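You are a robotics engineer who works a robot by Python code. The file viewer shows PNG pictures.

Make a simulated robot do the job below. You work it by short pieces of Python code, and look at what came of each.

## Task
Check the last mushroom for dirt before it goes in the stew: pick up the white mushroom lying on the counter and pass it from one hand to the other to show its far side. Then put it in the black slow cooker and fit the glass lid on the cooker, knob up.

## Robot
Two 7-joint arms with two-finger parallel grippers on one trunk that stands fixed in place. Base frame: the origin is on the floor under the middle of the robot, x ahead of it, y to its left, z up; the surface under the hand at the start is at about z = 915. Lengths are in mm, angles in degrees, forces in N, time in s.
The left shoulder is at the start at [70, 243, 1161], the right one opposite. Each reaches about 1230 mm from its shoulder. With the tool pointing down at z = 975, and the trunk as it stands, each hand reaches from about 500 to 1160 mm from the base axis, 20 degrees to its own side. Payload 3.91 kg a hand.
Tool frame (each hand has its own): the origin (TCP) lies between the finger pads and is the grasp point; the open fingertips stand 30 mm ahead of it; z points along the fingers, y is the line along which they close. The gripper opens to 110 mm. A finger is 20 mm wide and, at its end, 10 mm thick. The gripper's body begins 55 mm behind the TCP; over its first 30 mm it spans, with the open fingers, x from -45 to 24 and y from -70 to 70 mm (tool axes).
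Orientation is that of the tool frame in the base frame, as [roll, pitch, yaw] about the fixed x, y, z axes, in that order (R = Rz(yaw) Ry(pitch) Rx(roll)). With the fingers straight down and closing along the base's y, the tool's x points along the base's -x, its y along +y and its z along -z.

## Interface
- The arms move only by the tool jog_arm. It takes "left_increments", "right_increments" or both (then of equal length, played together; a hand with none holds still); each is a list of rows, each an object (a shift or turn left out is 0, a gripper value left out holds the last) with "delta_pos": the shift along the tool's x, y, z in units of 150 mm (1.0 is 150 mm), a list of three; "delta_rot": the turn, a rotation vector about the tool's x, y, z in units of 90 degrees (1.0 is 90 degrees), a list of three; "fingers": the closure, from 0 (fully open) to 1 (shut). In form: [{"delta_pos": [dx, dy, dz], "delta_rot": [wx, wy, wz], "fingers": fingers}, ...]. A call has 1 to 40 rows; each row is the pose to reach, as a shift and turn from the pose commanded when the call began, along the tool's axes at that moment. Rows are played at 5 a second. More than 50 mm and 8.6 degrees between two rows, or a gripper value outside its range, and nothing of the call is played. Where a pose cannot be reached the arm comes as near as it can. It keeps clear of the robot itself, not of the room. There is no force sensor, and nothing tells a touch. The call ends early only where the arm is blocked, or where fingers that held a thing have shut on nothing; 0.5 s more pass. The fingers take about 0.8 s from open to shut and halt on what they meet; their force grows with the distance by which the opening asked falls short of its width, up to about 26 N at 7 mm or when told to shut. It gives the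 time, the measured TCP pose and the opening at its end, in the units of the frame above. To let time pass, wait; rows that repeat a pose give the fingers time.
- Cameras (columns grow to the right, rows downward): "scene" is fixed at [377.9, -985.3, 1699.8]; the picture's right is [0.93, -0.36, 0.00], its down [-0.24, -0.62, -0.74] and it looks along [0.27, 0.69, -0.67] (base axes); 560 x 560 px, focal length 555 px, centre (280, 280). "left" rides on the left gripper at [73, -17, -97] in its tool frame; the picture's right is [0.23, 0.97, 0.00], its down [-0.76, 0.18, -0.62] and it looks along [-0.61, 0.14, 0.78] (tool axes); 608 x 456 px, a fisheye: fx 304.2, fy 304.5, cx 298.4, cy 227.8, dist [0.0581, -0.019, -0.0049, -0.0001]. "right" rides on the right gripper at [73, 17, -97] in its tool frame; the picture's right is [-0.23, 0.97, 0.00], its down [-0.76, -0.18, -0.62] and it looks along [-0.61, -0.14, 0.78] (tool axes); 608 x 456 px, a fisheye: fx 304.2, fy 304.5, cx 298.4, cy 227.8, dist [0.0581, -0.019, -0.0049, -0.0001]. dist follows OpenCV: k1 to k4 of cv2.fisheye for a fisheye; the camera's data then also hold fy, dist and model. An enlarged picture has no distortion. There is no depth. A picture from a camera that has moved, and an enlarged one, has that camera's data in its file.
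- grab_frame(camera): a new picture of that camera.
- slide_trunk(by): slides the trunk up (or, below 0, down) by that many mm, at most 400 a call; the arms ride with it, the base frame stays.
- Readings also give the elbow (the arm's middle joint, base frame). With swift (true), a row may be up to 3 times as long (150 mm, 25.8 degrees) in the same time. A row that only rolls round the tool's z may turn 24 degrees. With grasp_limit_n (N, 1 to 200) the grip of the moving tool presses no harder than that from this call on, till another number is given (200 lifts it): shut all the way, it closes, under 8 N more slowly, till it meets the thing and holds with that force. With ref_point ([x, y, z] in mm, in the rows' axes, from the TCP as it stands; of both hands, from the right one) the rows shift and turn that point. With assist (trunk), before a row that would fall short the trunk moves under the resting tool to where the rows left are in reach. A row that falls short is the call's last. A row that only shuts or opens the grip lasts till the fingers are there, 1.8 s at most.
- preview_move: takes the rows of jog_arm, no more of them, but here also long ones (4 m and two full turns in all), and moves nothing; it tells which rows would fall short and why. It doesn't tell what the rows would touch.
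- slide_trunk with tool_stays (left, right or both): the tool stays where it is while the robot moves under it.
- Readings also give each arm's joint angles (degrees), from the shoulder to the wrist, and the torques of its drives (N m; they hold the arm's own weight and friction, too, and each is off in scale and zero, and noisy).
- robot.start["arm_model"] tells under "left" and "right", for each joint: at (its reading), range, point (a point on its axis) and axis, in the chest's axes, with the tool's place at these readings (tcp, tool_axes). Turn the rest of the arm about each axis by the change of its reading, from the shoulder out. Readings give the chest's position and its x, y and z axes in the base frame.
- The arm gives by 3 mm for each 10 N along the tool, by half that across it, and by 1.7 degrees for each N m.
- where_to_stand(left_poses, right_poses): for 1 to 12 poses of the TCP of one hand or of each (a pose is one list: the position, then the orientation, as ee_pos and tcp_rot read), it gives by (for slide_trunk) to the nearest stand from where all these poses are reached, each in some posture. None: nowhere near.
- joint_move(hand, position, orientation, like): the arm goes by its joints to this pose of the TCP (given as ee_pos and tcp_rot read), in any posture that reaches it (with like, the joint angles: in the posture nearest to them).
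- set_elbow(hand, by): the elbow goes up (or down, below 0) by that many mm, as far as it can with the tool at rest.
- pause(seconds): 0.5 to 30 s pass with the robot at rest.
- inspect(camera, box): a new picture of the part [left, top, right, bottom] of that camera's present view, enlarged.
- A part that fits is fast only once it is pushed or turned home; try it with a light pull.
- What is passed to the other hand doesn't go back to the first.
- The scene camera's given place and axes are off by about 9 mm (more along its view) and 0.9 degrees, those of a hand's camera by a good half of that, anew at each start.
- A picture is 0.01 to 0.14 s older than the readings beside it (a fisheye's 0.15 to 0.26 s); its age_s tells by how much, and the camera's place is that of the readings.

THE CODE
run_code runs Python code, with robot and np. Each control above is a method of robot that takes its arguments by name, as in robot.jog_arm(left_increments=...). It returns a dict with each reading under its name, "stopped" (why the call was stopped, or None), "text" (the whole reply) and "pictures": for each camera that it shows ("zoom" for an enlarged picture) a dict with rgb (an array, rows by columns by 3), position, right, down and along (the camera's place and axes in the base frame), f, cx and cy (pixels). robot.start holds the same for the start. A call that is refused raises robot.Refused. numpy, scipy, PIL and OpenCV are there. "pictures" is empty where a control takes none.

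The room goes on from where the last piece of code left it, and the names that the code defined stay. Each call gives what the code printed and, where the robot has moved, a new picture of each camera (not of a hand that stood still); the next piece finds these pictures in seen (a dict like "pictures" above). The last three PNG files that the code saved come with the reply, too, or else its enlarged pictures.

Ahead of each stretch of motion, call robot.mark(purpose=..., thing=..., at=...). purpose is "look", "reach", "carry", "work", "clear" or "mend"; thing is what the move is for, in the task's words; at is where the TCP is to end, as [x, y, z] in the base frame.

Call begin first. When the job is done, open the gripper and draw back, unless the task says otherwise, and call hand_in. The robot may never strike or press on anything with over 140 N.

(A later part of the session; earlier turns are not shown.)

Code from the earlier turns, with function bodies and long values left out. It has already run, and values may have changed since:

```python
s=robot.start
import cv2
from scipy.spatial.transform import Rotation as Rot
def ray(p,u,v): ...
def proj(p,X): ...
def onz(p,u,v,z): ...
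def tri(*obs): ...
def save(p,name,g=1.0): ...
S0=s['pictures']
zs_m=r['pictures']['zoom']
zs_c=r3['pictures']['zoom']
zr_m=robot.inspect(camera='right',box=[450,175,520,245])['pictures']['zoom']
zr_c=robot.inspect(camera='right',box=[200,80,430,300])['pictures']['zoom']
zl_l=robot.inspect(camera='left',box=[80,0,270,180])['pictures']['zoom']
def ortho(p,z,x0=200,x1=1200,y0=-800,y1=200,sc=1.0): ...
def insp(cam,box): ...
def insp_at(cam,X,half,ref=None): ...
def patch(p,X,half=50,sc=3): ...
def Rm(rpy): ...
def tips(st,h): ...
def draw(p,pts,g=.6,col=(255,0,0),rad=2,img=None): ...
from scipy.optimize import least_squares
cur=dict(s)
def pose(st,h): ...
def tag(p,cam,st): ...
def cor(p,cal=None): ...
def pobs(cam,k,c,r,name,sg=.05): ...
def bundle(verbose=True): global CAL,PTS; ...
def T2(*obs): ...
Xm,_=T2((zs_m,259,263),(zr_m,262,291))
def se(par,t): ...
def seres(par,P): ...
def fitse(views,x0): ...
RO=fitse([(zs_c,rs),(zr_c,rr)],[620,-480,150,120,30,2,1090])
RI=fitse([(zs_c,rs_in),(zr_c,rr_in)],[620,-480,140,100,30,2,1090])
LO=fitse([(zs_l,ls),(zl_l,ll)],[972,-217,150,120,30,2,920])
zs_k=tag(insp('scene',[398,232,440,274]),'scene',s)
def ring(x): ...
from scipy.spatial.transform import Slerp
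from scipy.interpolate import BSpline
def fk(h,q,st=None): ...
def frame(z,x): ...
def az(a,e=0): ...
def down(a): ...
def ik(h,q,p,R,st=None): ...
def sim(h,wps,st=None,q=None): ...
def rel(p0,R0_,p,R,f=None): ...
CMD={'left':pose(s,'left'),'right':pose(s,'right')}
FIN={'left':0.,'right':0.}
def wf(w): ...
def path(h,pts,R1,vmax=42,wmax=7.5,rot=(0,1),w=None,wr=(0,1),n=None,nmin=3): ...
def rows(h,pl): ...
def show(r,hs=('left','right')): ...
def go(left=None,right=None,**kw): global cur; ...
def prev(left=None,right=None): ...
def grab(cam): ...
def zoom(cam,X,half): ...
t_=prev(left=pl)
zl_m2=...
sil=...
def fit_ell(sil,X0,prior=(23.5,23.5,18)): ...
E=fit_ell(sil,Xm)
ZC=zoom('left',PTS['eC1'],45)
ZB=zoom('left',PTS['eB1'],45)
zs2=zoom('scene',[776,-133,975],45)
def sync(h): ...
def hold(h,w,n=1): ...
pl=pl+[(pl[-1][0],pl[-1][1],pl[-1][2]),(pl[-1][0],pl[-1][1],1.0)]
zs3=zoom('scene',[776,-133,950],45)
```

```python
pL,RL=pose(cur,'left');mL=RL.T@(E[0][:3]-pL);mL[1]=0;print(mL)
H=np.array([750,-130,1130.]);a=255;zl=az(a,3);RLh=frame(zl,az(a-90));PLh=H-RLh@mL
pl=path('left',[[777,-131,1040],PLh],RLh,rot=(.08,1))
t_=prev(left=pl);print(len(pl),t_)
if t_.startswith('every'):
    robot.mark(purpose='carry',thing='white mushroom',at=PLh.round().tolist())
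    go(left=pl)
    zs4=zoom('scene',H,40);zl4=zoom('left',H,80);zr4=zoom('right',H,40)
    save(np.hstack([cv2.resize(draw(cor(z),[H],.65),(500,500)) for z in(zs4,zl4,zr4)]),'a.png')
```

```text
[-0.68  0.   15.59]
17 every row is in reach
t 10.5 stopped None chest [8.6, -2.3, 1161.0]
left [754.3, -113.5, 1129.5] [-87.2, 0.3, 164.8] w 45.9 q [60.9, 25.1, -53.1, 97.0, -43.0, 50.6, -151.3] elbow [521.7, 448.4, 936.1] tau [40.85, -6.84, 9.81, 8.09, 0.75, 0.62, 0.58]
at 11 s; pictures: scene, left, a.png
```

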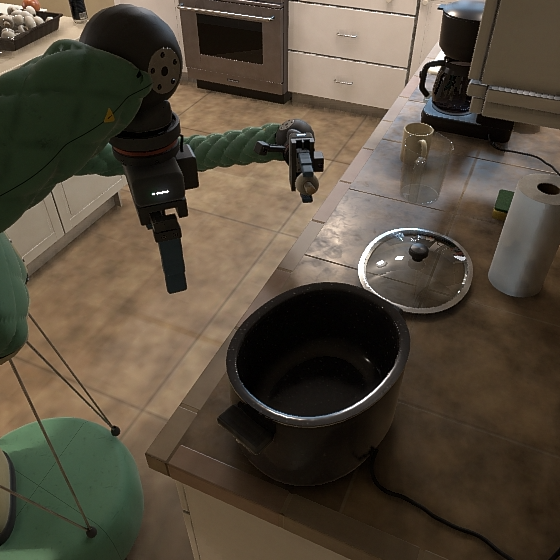

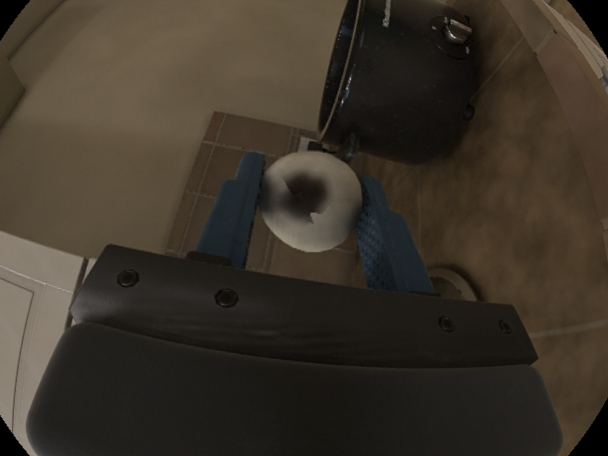

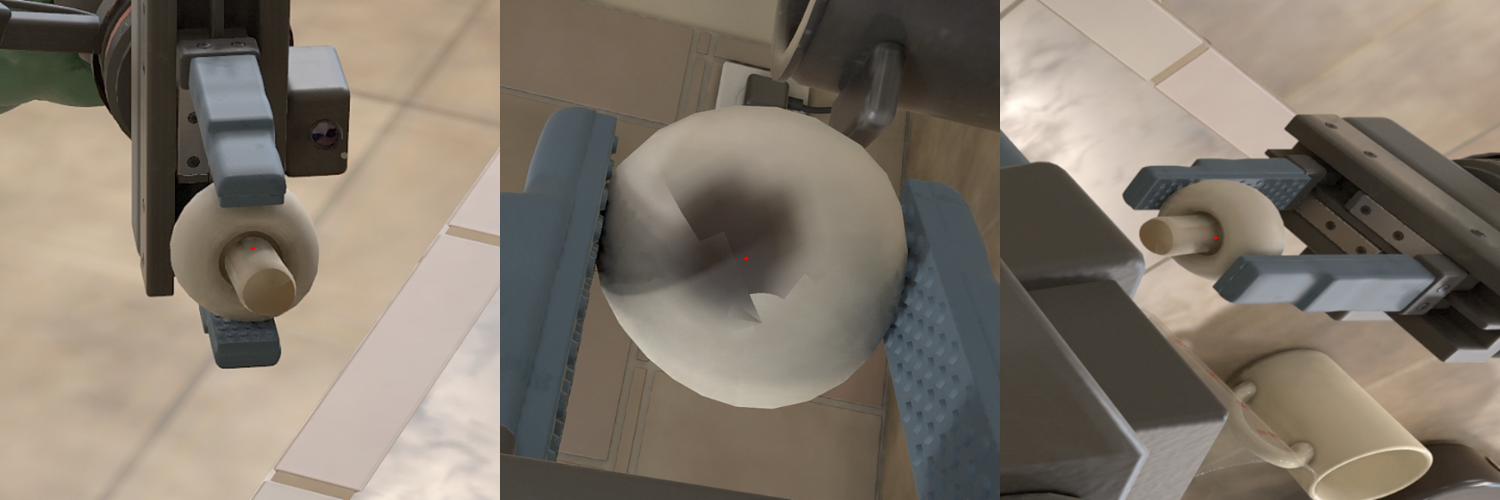

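```python
P_side=grab('left');z_side=zoom('left',[618,-492,1040],110)
pL,RL=pose(cur,'left');H2=pL+RL@mL;print(H2)
zr=az(75,-35);RH=frame(zr,[0,0,-1]);Ppre=H2-105*zr
q,e=ik('right',[127,59,-120,111,143,-43,-45],Ppre,RH);print(q,e,Ppre)
def rpy(R): return Rot.from_matrix(R).as_euler('xyz',degrees=True).tolist()
robot.mark(purpose='reach',thing='white mushroom',at=(H2-18*zr).round().tolist())
cur=robot.joint_move(hand='right',position=Ppre.tolist(),orientation=rpy(RH),like=q.tolist());show(cur);sync('right')
zr5=zoom('right',H2,60);save(draw(cor(zr5),[H2],.65),'a.png')
```

```text
[ 750.87 -128.7  1130.26]
[ 125.95   60.82 -119.37  111.84  143.4   -41.38  -46.89] 0.003644295830900696 [ 728.61 -211.78 1190.49]
t 17.4 stopped None chest [11.7, -2.5, 1160.2]
left [754.4, -113.4, 1129.5] [-87.2, 0.3, 164.8] w 45.9 q [61.1, 25.3, -53.3, 97.4, -43.0, 50.3, -151.2] elbow [518.7, 446.4, 935.8] tau [41.64, -6.0, 10.55, 7.44, 0.77, 0.45, 0.39]
right [729.6, -212.8, 1188.8] [179.8, 55.0, -105.1] w 110.0 q [121.8, 62.5, -112.7, 113.2, 138.3, -43.0, -42.2] elbow [315.4, -706.3, 1296.2] tau [33.02, -15.02, 15.68, -6.47, 0.1, 0.84, 0.38]
at 17 s; pictures: scene, right, a.png
```

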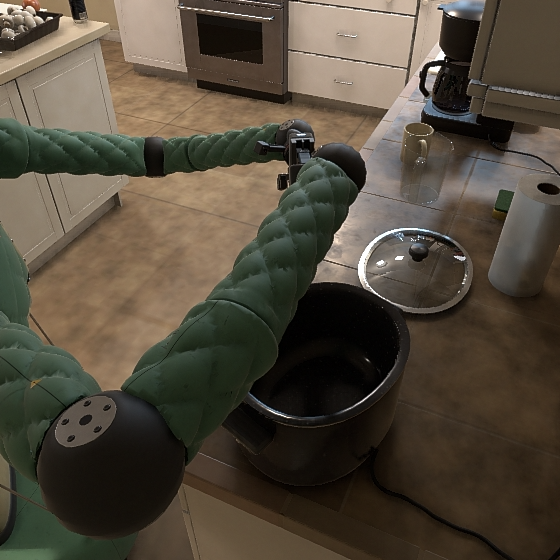

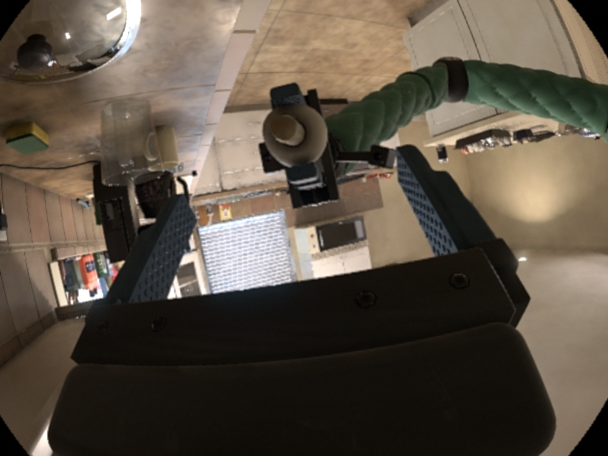

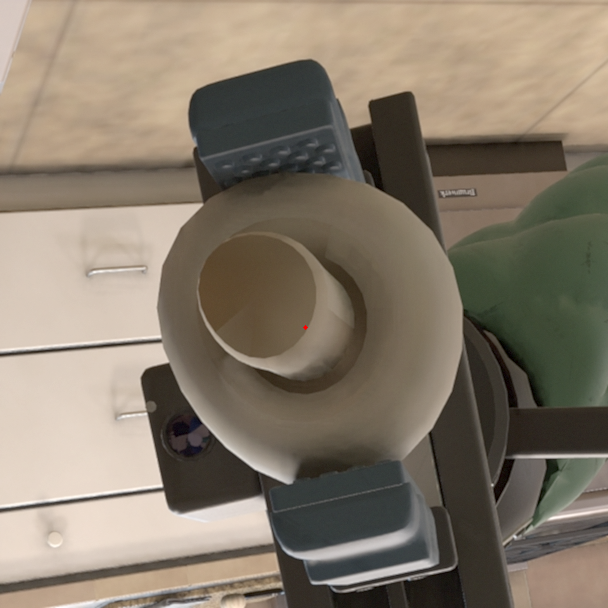

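```python
zl5=zoom('left',H2,80)
Hc,_=T2((zr5,310,330),(zl5,254*608/500,257*608/500));print(Hc,_)
Hc=(Hc+H2)/2
zr_lid=zoom('right',[974,-219,940],75);P_r5=grab('right')
tgt=Hc-17*zr
pl=path('right',[tgt],RH,vmax=25,w=72)
pl=pl+[pl[-1],(pl[-1][0],pl[-1][1],1.0)]
t_=prev(right=pl);print(len(pl),t_)
if t_.startswith('every'):
    go(right=pl,grasp_limit_n=8);show(cur,['left'])
    save(grab('left'),'a.png',.6)
```

```text
[ 750.65 -126.76 1129.83] [0.5513745554257851, 0.5513745554255853]
7 every row is in reach
t 22.5 stopped None chest [12.0, -2.0, 1160.1]
right [748.7, -141.8, 1139.0] [-179.8, 55.3, -104.9] w 45.7 q [118.1, 55.5, -114.4, 113.5, 135.5, -34.0, -39.9] elbow [373.3, -670.0, 1305.6] tau [35.44, -11.97, 15.12, -8.51, -0.24, 1.31, 0.39]
t 22.5 stopped None chest [12.0, -2.0, 1160.1]
left [754.1, -112.7, 1129.5] [-87.2, 0.3, 164.9] w 46.2 q [61.1, 25.2, -53.3, 97.4, -43.1, 50.3, -151.2] elbow [518.7, 446.4, 935.8] tau [42.02, -6.89, 9.72, 9.32, 1.1, 1.17, 0.6]
at 23 s; pictures: scene, right, a.png
```

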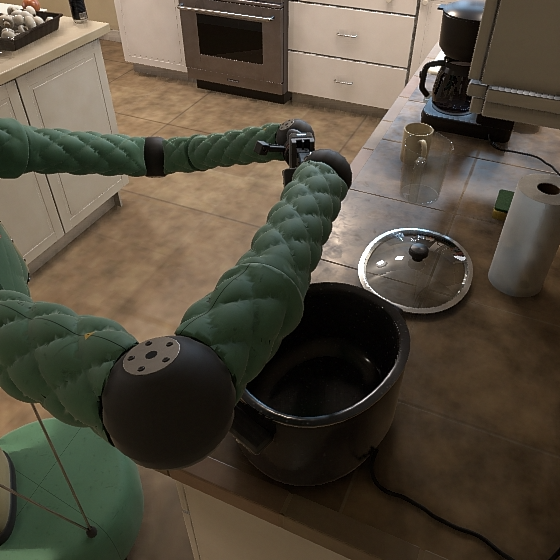

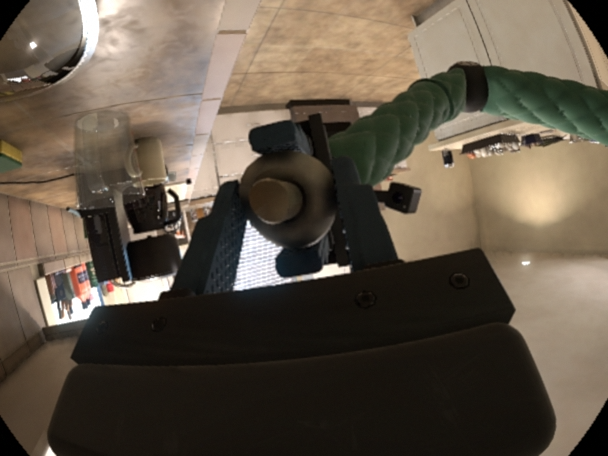

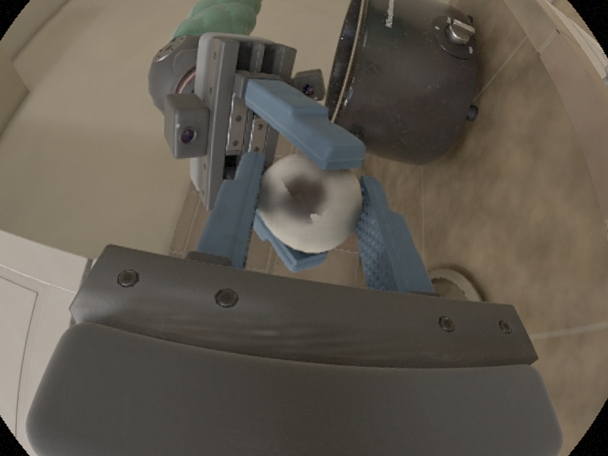

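```python
fs=[(163,325),(175,300),(200,268),(235,243),(275,226),(315,221),(355,228),(385,250),(400,280),(403,310)]
fr=[(186,245),(184,275),(195,310),(220,345),(255,372),(295,387),(330,390),(365,378),(392,352),(403,320),(400,285)]
print('floor',fitse([(zs_c,fs),(zr_c,fr)],[618,-492,100,80,28,2,950]))
p0,R_=CMD['left']
pl=hold('left',78)+path('left',[p0-110*zl,[785,110,1130]],R_)
t_=prev(left=pl);print(len(pl),t_)
if t_.startswith('every'):
    robot.mark(purpose='clear',thing='white mushroom',at=[785,110,1130])
    go(left=pl);show(cur,['right'])
    pR,RR=pose(cur,'right')
    zl6=zoom('left',Hc,40);zr6=zoom('right',Hc,80)
    save(np.hstack([draw(cor(z),[Hc],.6) for z in(zl6,zr6)]),'a.png')
```

```text
floor (array([ 618.76, -492.93,   96.4 ,   71.88,   29.19,    2.01,  966.61]), np.float64(0.7509308613479467))
9 every row is in reach
t 25.3 stopped None chest [10.2, -0.7, 1161.5]
left [787.1, 111.5, 1132.0] [-87.3, 0.3, 164.9] w 78.1 q [56.7, 39.6, -43.9, 95.1, -32.8, 66.3, -156.4] elbow [447.1, 565.9, 947.6] tau [38.38, 1.04, 9.83, 7.77, 0.85, 0.68, 0.47]
t 25.3 stopped None chest [10.2, -0.7, 1161.5]
right [748.6, -141.6, 1139.5] [-179.6, 55.2, -104.7] w 45.7 q [118.0, 55.6, -114.4, 113.4, 135.4, -33.9, -40.1] elbow [372.4, -670.3, 1307.1] tau [36.68, -11.46, 15.47, -6.17, -0.01, 0.98, 0.44]
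at 25 s; pictures: scene, left, a.png
```

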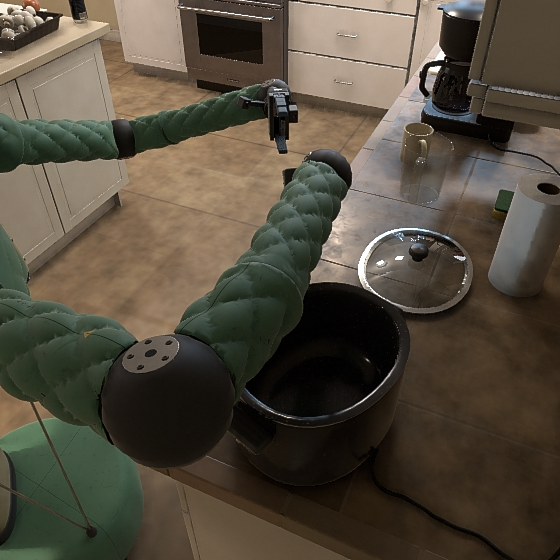

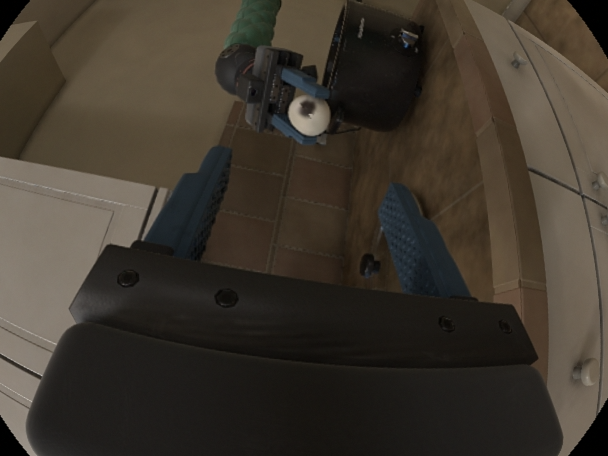

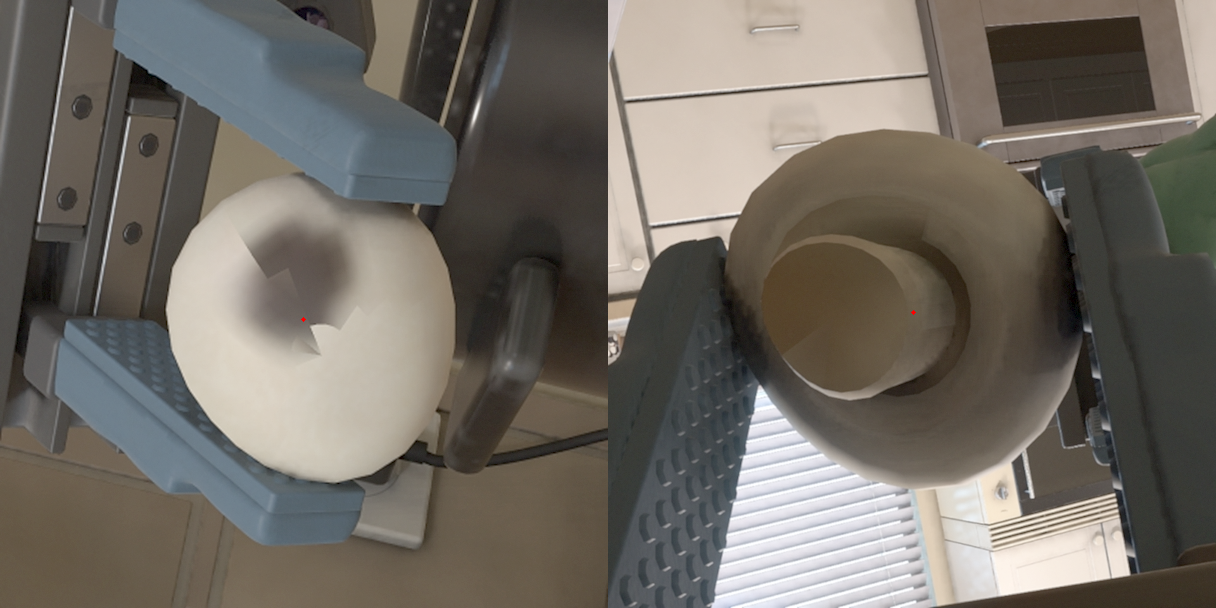

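```python
mR=RR.T@(Hc-pR);print(mR)
zl_knob=zoom('left',[974,-219,955],30);zl_cook=zoom('left',[618,-492,1060],60)
sync('right')
pl=path('right',[[715,-250,1205],[634,-482,1215],[630,-486,1145]],down(208),rot=(0,.9))
t_=prev(right=pl);print(len(pl),t_)
for p,R_,f in pl:print(p.round(0),(p+R_@[73,17,-97]).round(0))
if t_.startswith('every'):
    robot.mark(purpose='carry',thing='white mushroom',at=[630,-486,1006])
    go(right=pl)
    P_r7=grab('right');zr7=zoom('right',[600,-500,967],130)
    save(np.hstack([draw(cor(P_r7),np.r_[ring(RO[0]),ring(RI[0]),ring(np.array([618.76,-492.93,96.4,71.88,29.19,2.01,966.6]))],.5,rad=1)]),'a.png')
    save(np.hstack([patch(cor(z),[612,-495,967],100,3) for z in(zr_c,zr7)]),'b.png',.45)
```

```text
[-0.21  1.55 16.85]
15 every row is in reach
[ 747. -146. 1142.] [ 699. -259. 1139.]
[ 743. -160. 1150.] [ 692. -272. 1150.]
[ 735. -184. 1163.] [ 680. -293. 1169.]
[ 725. -216. 1177.] [ 662. -320. 1194.]
[ 715. -247. 1188.] [ 646. -344. 1218.]
[ 705. -276. 1197.] [ 631. -365. 1239.]
[ 696. -305. 1203.] [ 618. -384. 1257.]
[ 686. -334. 1207.] [ 606. -401. 1272.]
[ 675. -364. 1210.] [ 596. -420. 1284.]
[ 664. -396. 1210.] [ 585. -440. 1293.]
[ 651. -434. 1204.] [ 575. -464. 1296.]
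[ 639. -466. 1188.] [ 566. -487. 1284.]
[ 632. -481. 1166.] [ 560. -501. 1263.]
[ 630. -485. 1150.] [ 558. -505. 1247.]
[ 630. -486. 1145.] [ 558. -505. 1242.]
t 29.6 stopped None chest [9.0, -1.3, 1160.4]
right [628.3, -483.7, 1148.3] [180.0, -0.3, -151.8] w 45.7 q [138.1, 74.3, -124.3, 114.8, 105.6, -96.4, 9.4] elbow [205.1, -753.4, 1279.6] tau [24.33, -28.62, 15.2, -6.34, -0.22, 0.29, 0.41]
at 30 s; pictures: scene, right, a.png, b.png
```

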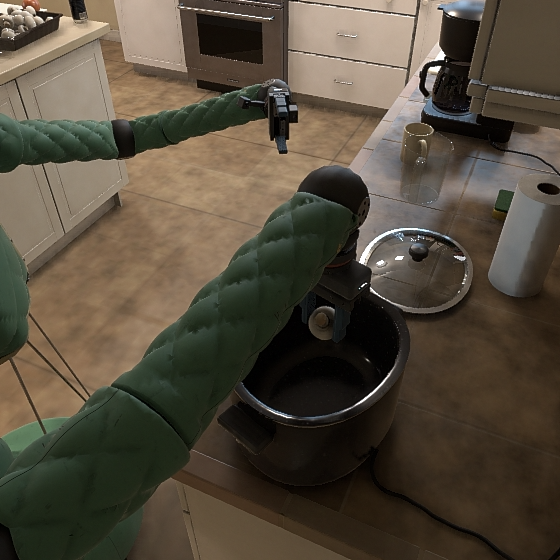

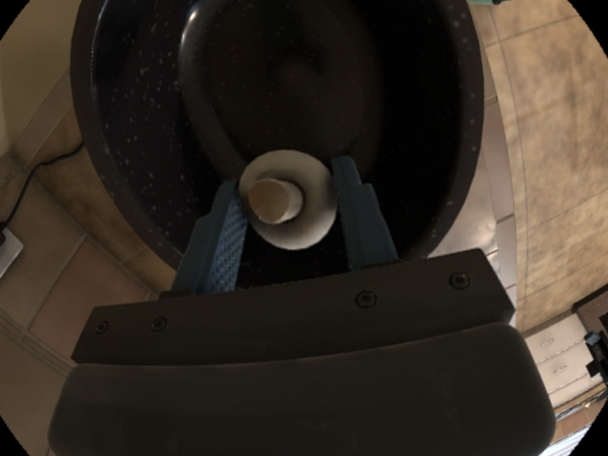

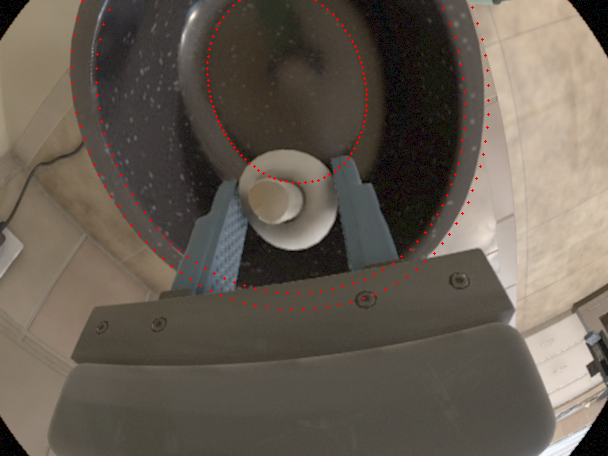

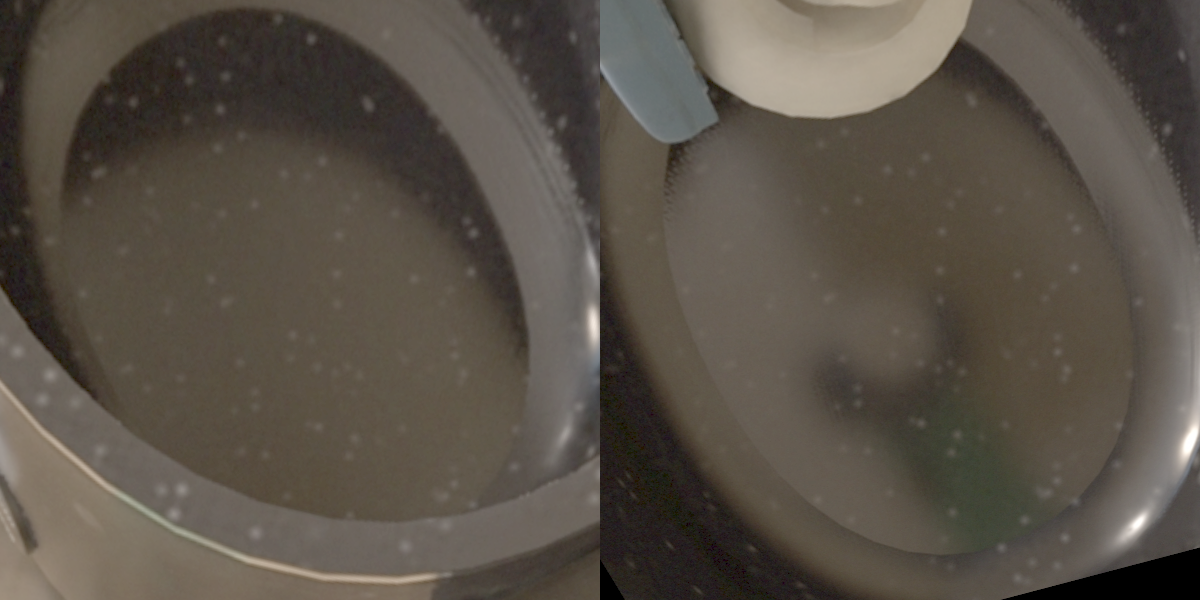

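```python
def p2w(X,half,sc,c,r): return np.array([X[0]+half-r/sc,X[1]+half-c/sc,X[2]])
for q1,q2 in(((368,103),(371,99)),((470,272),(474,268)),((228,301),(231,297)),((320,427),(322,423))):
    print(T2(*[(z,*proj(cor(z),p2w([612,-495,967],100,3,*q))[0]) for z,q in((zr_c,q1),(zr7,q2))]))
rimZ=[tag(insp('right',b),'right',cur) for b in([20,0,260,240],[330,0,570,240],[100,0,480,300])]
save(np.hstack([patch(cor(z),[618,-492,1092],170,2) for z in(zr_c,P_r7)]),'a.png',.45)
save(np.hstack([patch(cor(z),[618,-492,1092],170,2) for z in(zs_c,rimZ[2])]),'b.png',.45)
save(np.hstack([draw(cor(zl_knob),[[974.5,-219.5,z] for z in range(920,981,10)],.5),draw(cor(zoom('left',[618,-492,1080],60)),ring(RO[0]),.5,rad=1)]),'c.png')
```

```text
(array([ 681.88, -518.68,  960.82]), [0.39728117017694786, 0.3972811701769393])
(array([ 623.58, -552.99,  963.24]), [0.6941345499682426, 0.6941345499682573])
(array([ 614.09, -471.26,  962.45]), [0.28555896865290015, 0.2855589686529473])
(array([ 571.27, -502.11,  963.47]), [0.23926443114521276, 0.23926443114511517])
at 30 s; pictures: a.png, b.png, c.png
```

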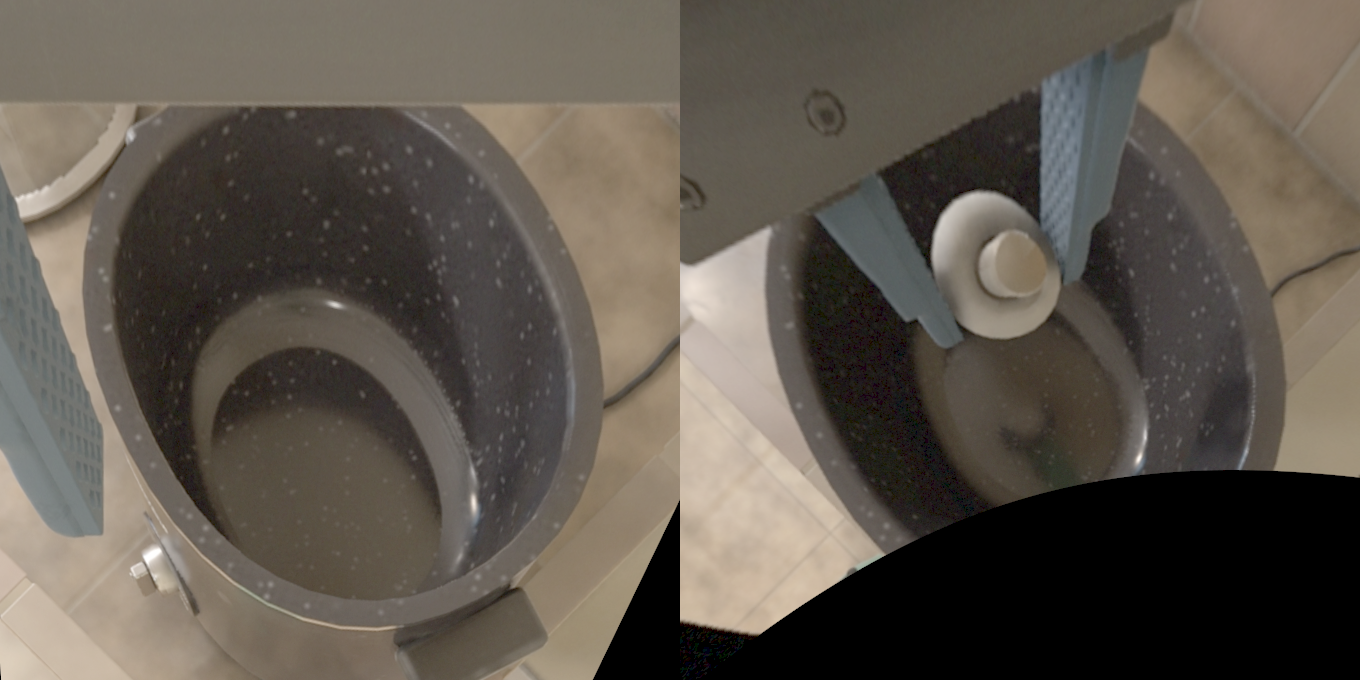

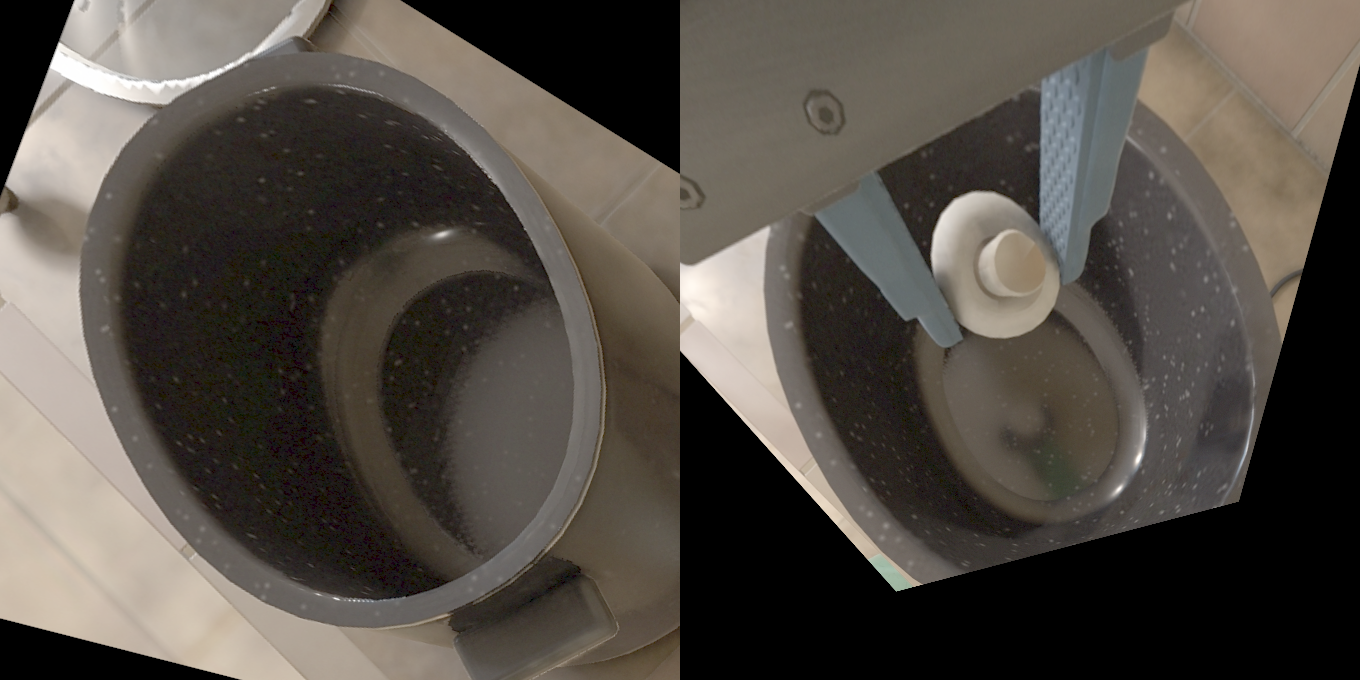

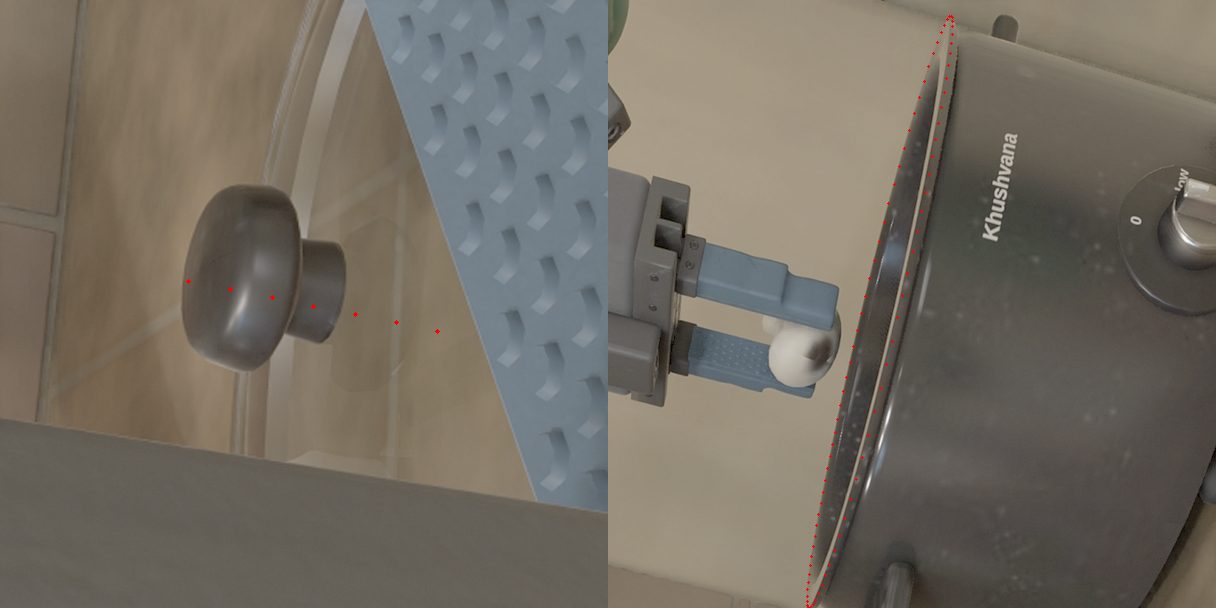

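```python
sync('right')
pl=path('right',[[629,-486,1001]],down(208),vmax=28)
pl=pl+[(pl[-1][0],pl[-1][1],1.0),(pl[-1][0],pl[-1][1],wf(76))]
t_=prev(right=pl);print(len(pl),t_)
if t_.startswith('every'):
    robot.mark(purpose='carry',thing='white mushroom',at=[629,-486,1001])
    go(right=pl)
    save(grab('right'),'a.png',.5);save(grab('left'),'b.png',.6)
```

```text
10 every row is in reach
t 32.8 stopped None chest [10.5, -1.5, 1160.2]
right [628.3, -486.4, 1000.4] [-179.9, 0.3, -152.4] w 76.3 q [122.5, 77.8, -122.2, 118.1, 95.1, -86.2, 10.6] elbow [203.4, -766.1, 1223.3] tau [23.73, -20.41, 14.88, -4.4, -0.23, 0.28, 0.33]
at 33 s; pictures: scene, right, a.png, b.png
```

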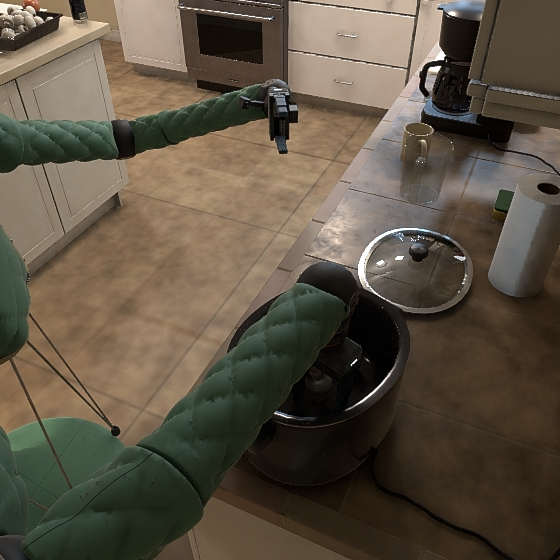

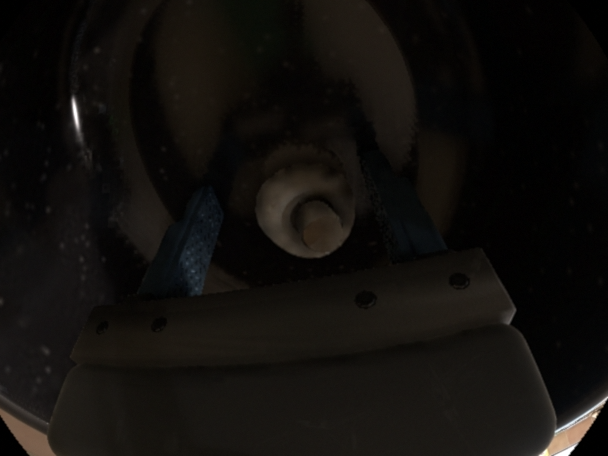

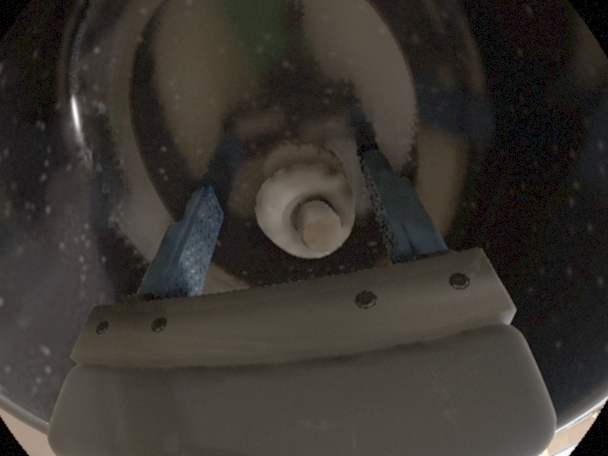

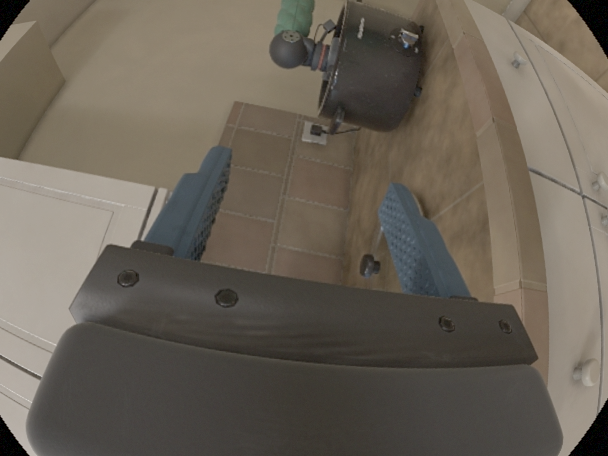

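```python
PL=grab('left')
c1=T2((PL,167,188),(S0['scene'],469,111));c2=T2((PL,157,187),(S0['scene'],470,80));print(c1,c2)
e0=PTS['eD2'][:2];tdir=PTS['eA2'][:2]-e0;tdir/=np.linalg.norm(tdir);ndir=np.array([tdir[1],-tdir[0]])
def sd(X): return np.array([(X[:2]-e0)@tdir,(X[:2]-e0)@ndir,X[2]]).round(0)
print('cab',sd(c1[0]),sd(c2[0]),'lid',sd(np.array([975,-219,975.])),'cooker',sd(np.array([618,-492,1092.])))
print('towel',onz(cor(S0['scene']),515,283,911),sd(onz(cor(S0['scene']),515,283,911)))
print('knob',T2((zs_k,277,256),(zl_knob,241,278),(zl_l,344.5,376)),T2((zs_k,290,208),(zl_knob,208,274)))
pl=path('right',[[629,-486,1110],[634,-482,1185],[800,-350,1185],[965,-226,1130],[975,-219,1055]],down(217),rot=(.3,1))
print(len(pl),prev(right=pl))
q=cur['right_joint angles']
for p,R_,f in pl:
    q,e=ik('right',q,p,R_);J=fk('right',q)[2];print(p.round(0),round(float(seres(RO[0][:6],p[None])[0])),'wrist',sd(J[5]),'elbow',J[3].round(0),q.round(0))
```

```text
(array([ 938.6 , -313.  , 1341.89]), [12.81739370602982, 12.817393706029813]) (array([ 939.76, -300.72, 1372.02]), [0.5026811290994319, 0.5026811290990177])
cab [ 433.  319. 1342.] [ 443.  311. 1372.] lid [526. 279. 975.] cooker [  80.  219. 1092.]
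towel [1154.42 -332.26  911.  ] [572. 486. 911.]
knob (array([ 972.91, -220.86,  966.94]), [0.6794249240233601, 1.1396206667635238, 1.263387871152303]) (array([ 973.37, -221.39,  975.76]), [0.6725987176973123, 0.6725987176974724])
21 every row is in reach
[ 629. -486. 1005.] -135 wrist [  92.  223. 1195.] elbow [ 211. -760. 1226.] [ 122.   77. -122.  117.   96.  -86.    9.]
[ 629. -486. 1017.] -135 wrist [  92.  223. 1207.] elbow [ 210. -760. 1228.] [ 123.   77. -122.  117.   96.  -87.    9.]
[ 629. -486. 1036.] -135 wrist [  92.  223. 1226.] elbow [ 210. -759. 1232.] [ 124.   77. -121.  116.   98.  -89.    9.]
[ 629. -486. 1064.] -134 wrist [  93.  223. 1254.] elbow [ 210. -758. 1239.] [ 126.   77. -120.  116.   99.  -91.    9.]
[ 630. -485. 1099.] -134 wrist [  93.  223. 1289.] elbow [ 211. -756. 1248.] [ 128.   76. -118.  115.  101.  -94.    9.]
[ 631. -484. 1139.] -132 wrist [  95.  223. 1329.] elbow [ 215. -753. 1260.] [ 130.   75. -117.  113.  104.  -97.    9.]
[ 647. -472. 1172.] -112 wrist [ 115.  225. 1362.] elbow [ 234. -743. 1281.] [ 131.   72. -116.  111.  106.  -98.    9.]
[ 678. -447. 1182.] -72 wrist [ 154.  230. 1372.] elbow [ 267. -725. 1304.] [ 130.   67. -115.  108.  107.  -97.   10.]
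[ 710. -422. 1185.] -31 wrist [ 195.  234. 1375.] elbow [ 300. -704. 1321.] [ 128.   63. -115.  104.  108.  -95.   10.]
[ 742. -396. 1184.] 10 wrist [ 236.  239. 1374.] elbow [ 333. -682. 1335.] [ 126.   58. -115.  101.  109.  -93.    9.]
[ 774. -371. 1182.] 51 wrist [ 276.  244. 1372.] elbow [ 365. -657. 1344.] [ 124.   54. -115.   97.  110.  -92.    8.]
[ 807. -346. 1177.] 91 wrist [ 317.  249. 1367.] elbow [ 396. -631. 1350.] [ 122.   50. -114.   93.  110.  -90.    7.]
[ 839. -321. 1170.] 132 wrist [ 357.  254. 1360.] elbow [ 425. -604. 1352.] [ 120.   46. -114.   89.  111.  -89.    6.]
[ 871. -297. 1161.] 172 wrist [ 397.  260. 1351.] elbow [ 454. -574. 1351.] [ 118.   42. -114.   84.  111.  -89.    4.]
[ 902. -273. 1150.] 211 wrist [ 436.  265. 1340.] elbow [ 481. -544. 1346.] [ 116.   38. -113.   79.  111.  -88.    2.]
[ 931. -251. 1132.] 248 wrist [ 472.  271. 1322.] elbow [ 505. -514. 1336.] [ 114.   34. -113.   74.  111.  -87.    0.]
[ 953. -235. 1110.] 275 wrist [ 499.  274. 1300.] elbow [ 524. -491. 1324.] [ 112.   31. -113.   70.  111.  -86.   -1.]
[ 966. -226. 1088.] 291 wrist [ 515.  277. 1278.] elbow [ 535. -477. 1312.] [ 110.   30. -113.   68.  111.  -85.   -2.]
[ 972. -221. 1070.] 299 wrist [ 522.  278. 1260.] elbow [ 541. -471. 1303.] [ 109.   29. -113.   68.  110.  -84.   -3.]
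[ 974. -219. 1059.] 302 wrist [ 525.  278. 1249.] elbow [ 543. -469. 1298.] [ 108.   29. -113.   67.  110.  -83.   -3.]
[ 975. -219. 1055.] 302 wrist [ 526.  279. 1245.] elbow [ 544. -469. 1296.] [ 108.   29. -113.   67.  110.  -83.   -3.]
at 33 s; pictures: scene
```

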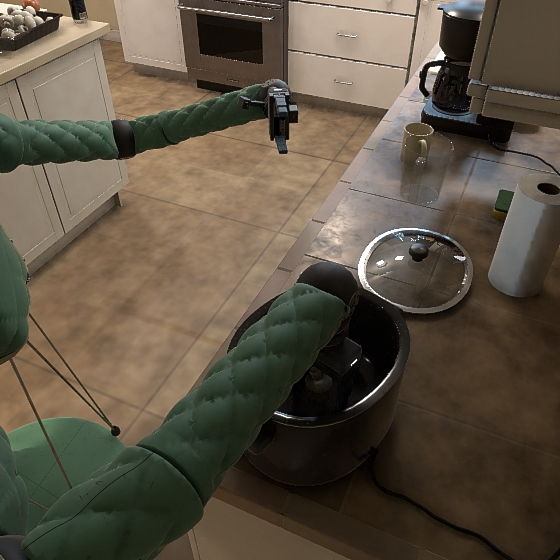

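```python
def W(s_,d_,z): return np.r_[e0+s_*tdir+d_*ndir,z]
def cabdist(X):
    a=sd(X);return np.linalg.norm([max(0,430-a[0]),max(0,308-a[1]),max(0,1335-a[2])])
def chk(pl):
    q=cur['right_joint angles']
    for p,R_,f in pl:
        q,e=ik('right',q,p,R_);J=fk('right',q)[2]
        print(p.round(0),'rim',round(float(seres(RO[0][:6],p[None])[0])),'wrist',sd(J[5]),'cab',round(min(cabdist(J[5]+u*(J[3]-J[5])) for u in np.linspace(0,1,11))))
pl=path('right',[[629,-486,1100],[631,-483,1170],W(270,212,1170),W(440,235,1085),[973.5,-220.5,1042]],down(226.5),rot=(.3,1))
t_=prev(right=pl);print(len(pl),t_);chk(pl)
```

```text
20 every row is in reach
[ 629. -486. 1005.] rim -135 wrist [  92.  223. 1195.] cab 376
[ 629. -486. 1017.] rim -135 wrist [  92.  223. 1207.] cab 371
[ 629. -486. 1038.] rim -135 wrist [  92.  223. 1228.] cab 365
[ 629. -486. 1067.] rim -135 wrist [  92.  223. 1257.] cab 357
[ 629. -485. 1103.] rim -134 wrist [  93.  223. 1294.] cab 350
[ 631. -483. 1144.] rim -131 wrist [  96.  222. 1334.] cab 345
[ 654. -458. 1165.] rim -97 wrist [ 130.  220. 1355.] cab 313
[ 681. -427. 1170.] rim -56 wrist [ 170.  218. 1360.] cab 275
[ 708. -397. 1169.] rim -15 wrist [ 211.  216. 1359.] cab 238
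[ 737. -368. 1163.] rim 26 wrist [ 252.  216. 1353.] cab 200
[ 766. -341. 1153.] rim 65 wrist [ 292.  217. 1343.] cab 165
[ 795. -316. 1139.] rim 104 wrist [ 330.  220. 1329.] cab 133
[ 825. -294. 1122.] rim 140 wrist [ 367.  225. 1312.] cab 107
[ 855. -273. 1104.] rim 176 wrist [ 403.  232. 1294.] cab 90
[ 888. -255. 1086.] rim 212 wrist [ 438.  243. 1276.] cab 88
[ 918. -241. 1070.] rim 244 wrist [ 469.  254. 1260.] cab 92
[ 942. -231. 1057.] rim 269 wrist [ 493.  264. 1247.] cab 98
[ 959. -225. 1049.] rim 286 wrist [ 510.  272. 1239.] cab 103
[ 970. -222. 1044.] rim 297 wrist [ 520.  277. 1234.] cab 105
[ 974. -220. 1042.] rim 300 wrist [ 523.  279. 1232.] cab 106
at 33 s; pictures: scene
```

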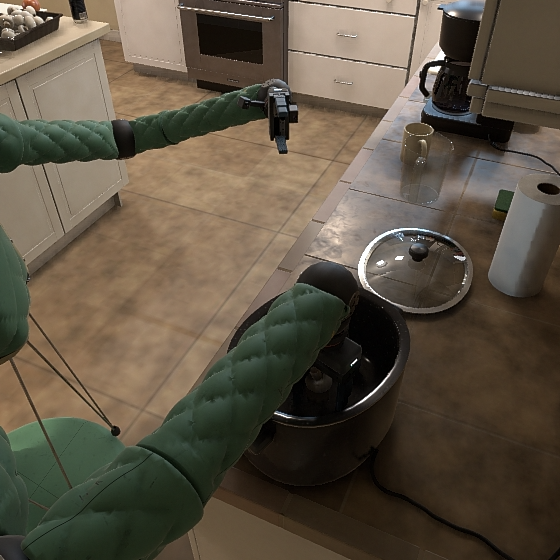

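```python
robot.mark(purpose='reach',thing='glass lid',at=[973,-221,981])
go(right=pl)
P_r8=grab('right');zr8=zoom('right',[973,-221,967],55);zl8=zoom('left',[973,-221,1000],50)
save(draw(cor(P_r8),ring(LO[0]),.6,rad=1),'a.png')
save(np.hstack([draw(cor(zr8),[[973.2,-221,967],[973.2,-221,976]],.5),draw(cor(zl8),tips(cur,'right'),.5)]),'b.png')
```

```text
t 37.3 stopped None chest [12.7, 0.9, 1161.0]
right [973.9, -221.5, 1043.0] [-179.7, 0.1, -134.0] w 76.3 q [107.3, 30.3, -112.0, 70.2, 108.0, -82.6, -10.1] elbow [537.8, -485.2, 1290.8] tau [52.11, -4.4, 13.64, -6.97, -0.35, 0.15, 0.45]
at 37 s; pictures: scene, right, a.png, b.png
```

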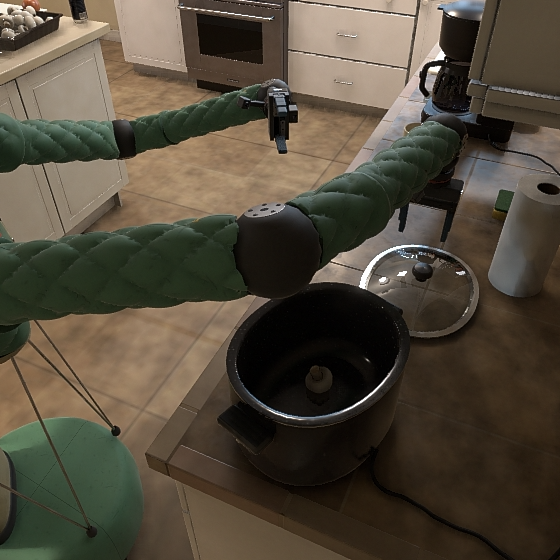

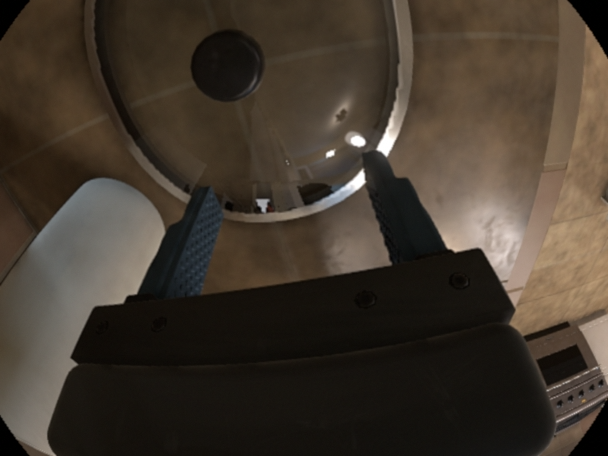

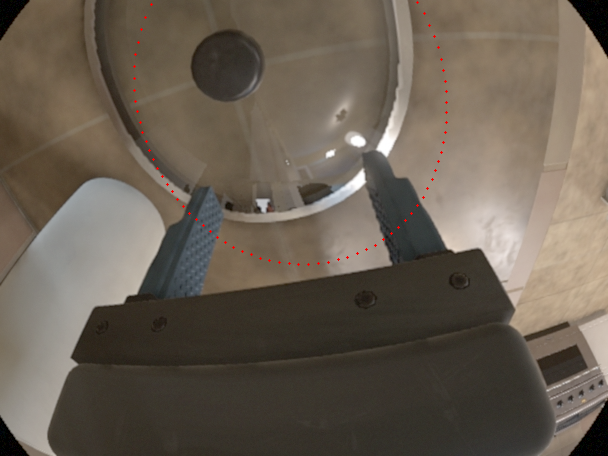

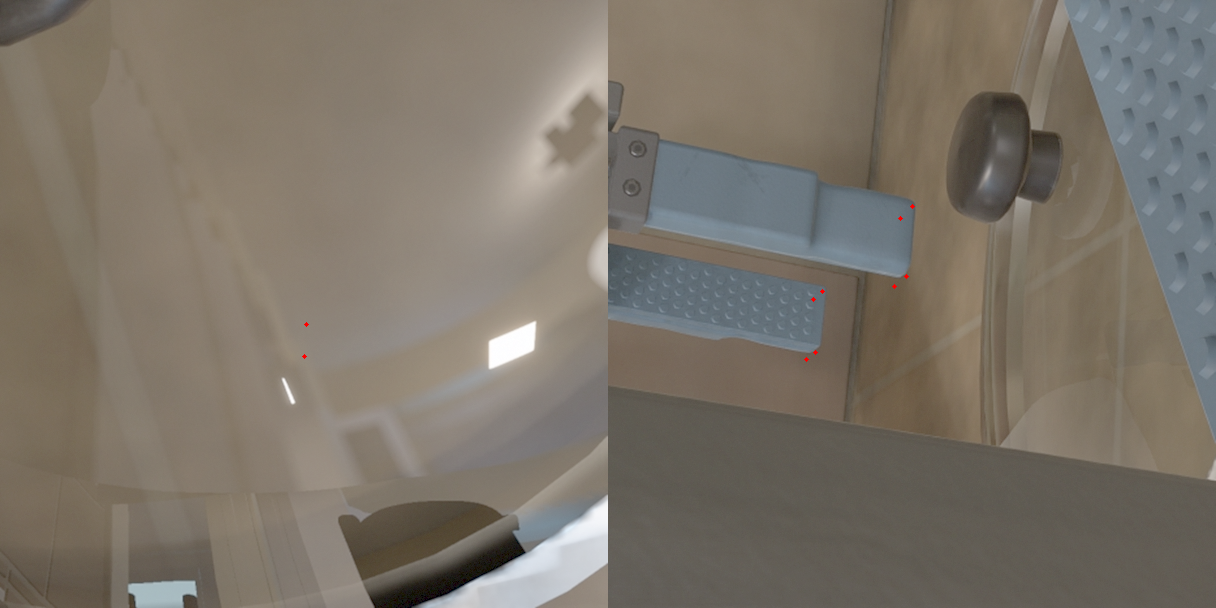

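```python
PS=grab('scene');PR=grab('right')
K2,_=T2((PS,422,271),(PR,228,65),(zl8,380,157));print(K2,_)
zr9=zoom('right',K2,55);zs9=zoom('scene',K2,21);zl9=zoom('left',K2,30)
zs9l=zoom('scene',[K2[0],K2[1],920],72);zr9l=tag(insp('right',[60,0,440,240]),'right',cur)
save(np.hstack([cv2.resize(draw(cor(z),[K2],.5),(500,500)) for z in(zs9,zl9,zr9)]),'a.png')
save(np.hstack([patch(cor(z),[K2[0],K2[1],921],170,2)[:680,:680] for z in(zs9l,zr9l)]),'b.png',.6)
save(np.hstack([S0['scene']['rgb'],PS['rgb'],np.clip(3*np.abs(S0['scene']['rgb'].astype(int)-PS['rgb']),0,255).astype(np.uint8)]),'c.png',.7)
```

```text
[ 946.93 -279.49  966.77] [1.348120129944002, 0.1969562691539073, 1.5178664984866836]
at 37 s; pictures: a.png, b.png, c.png
```

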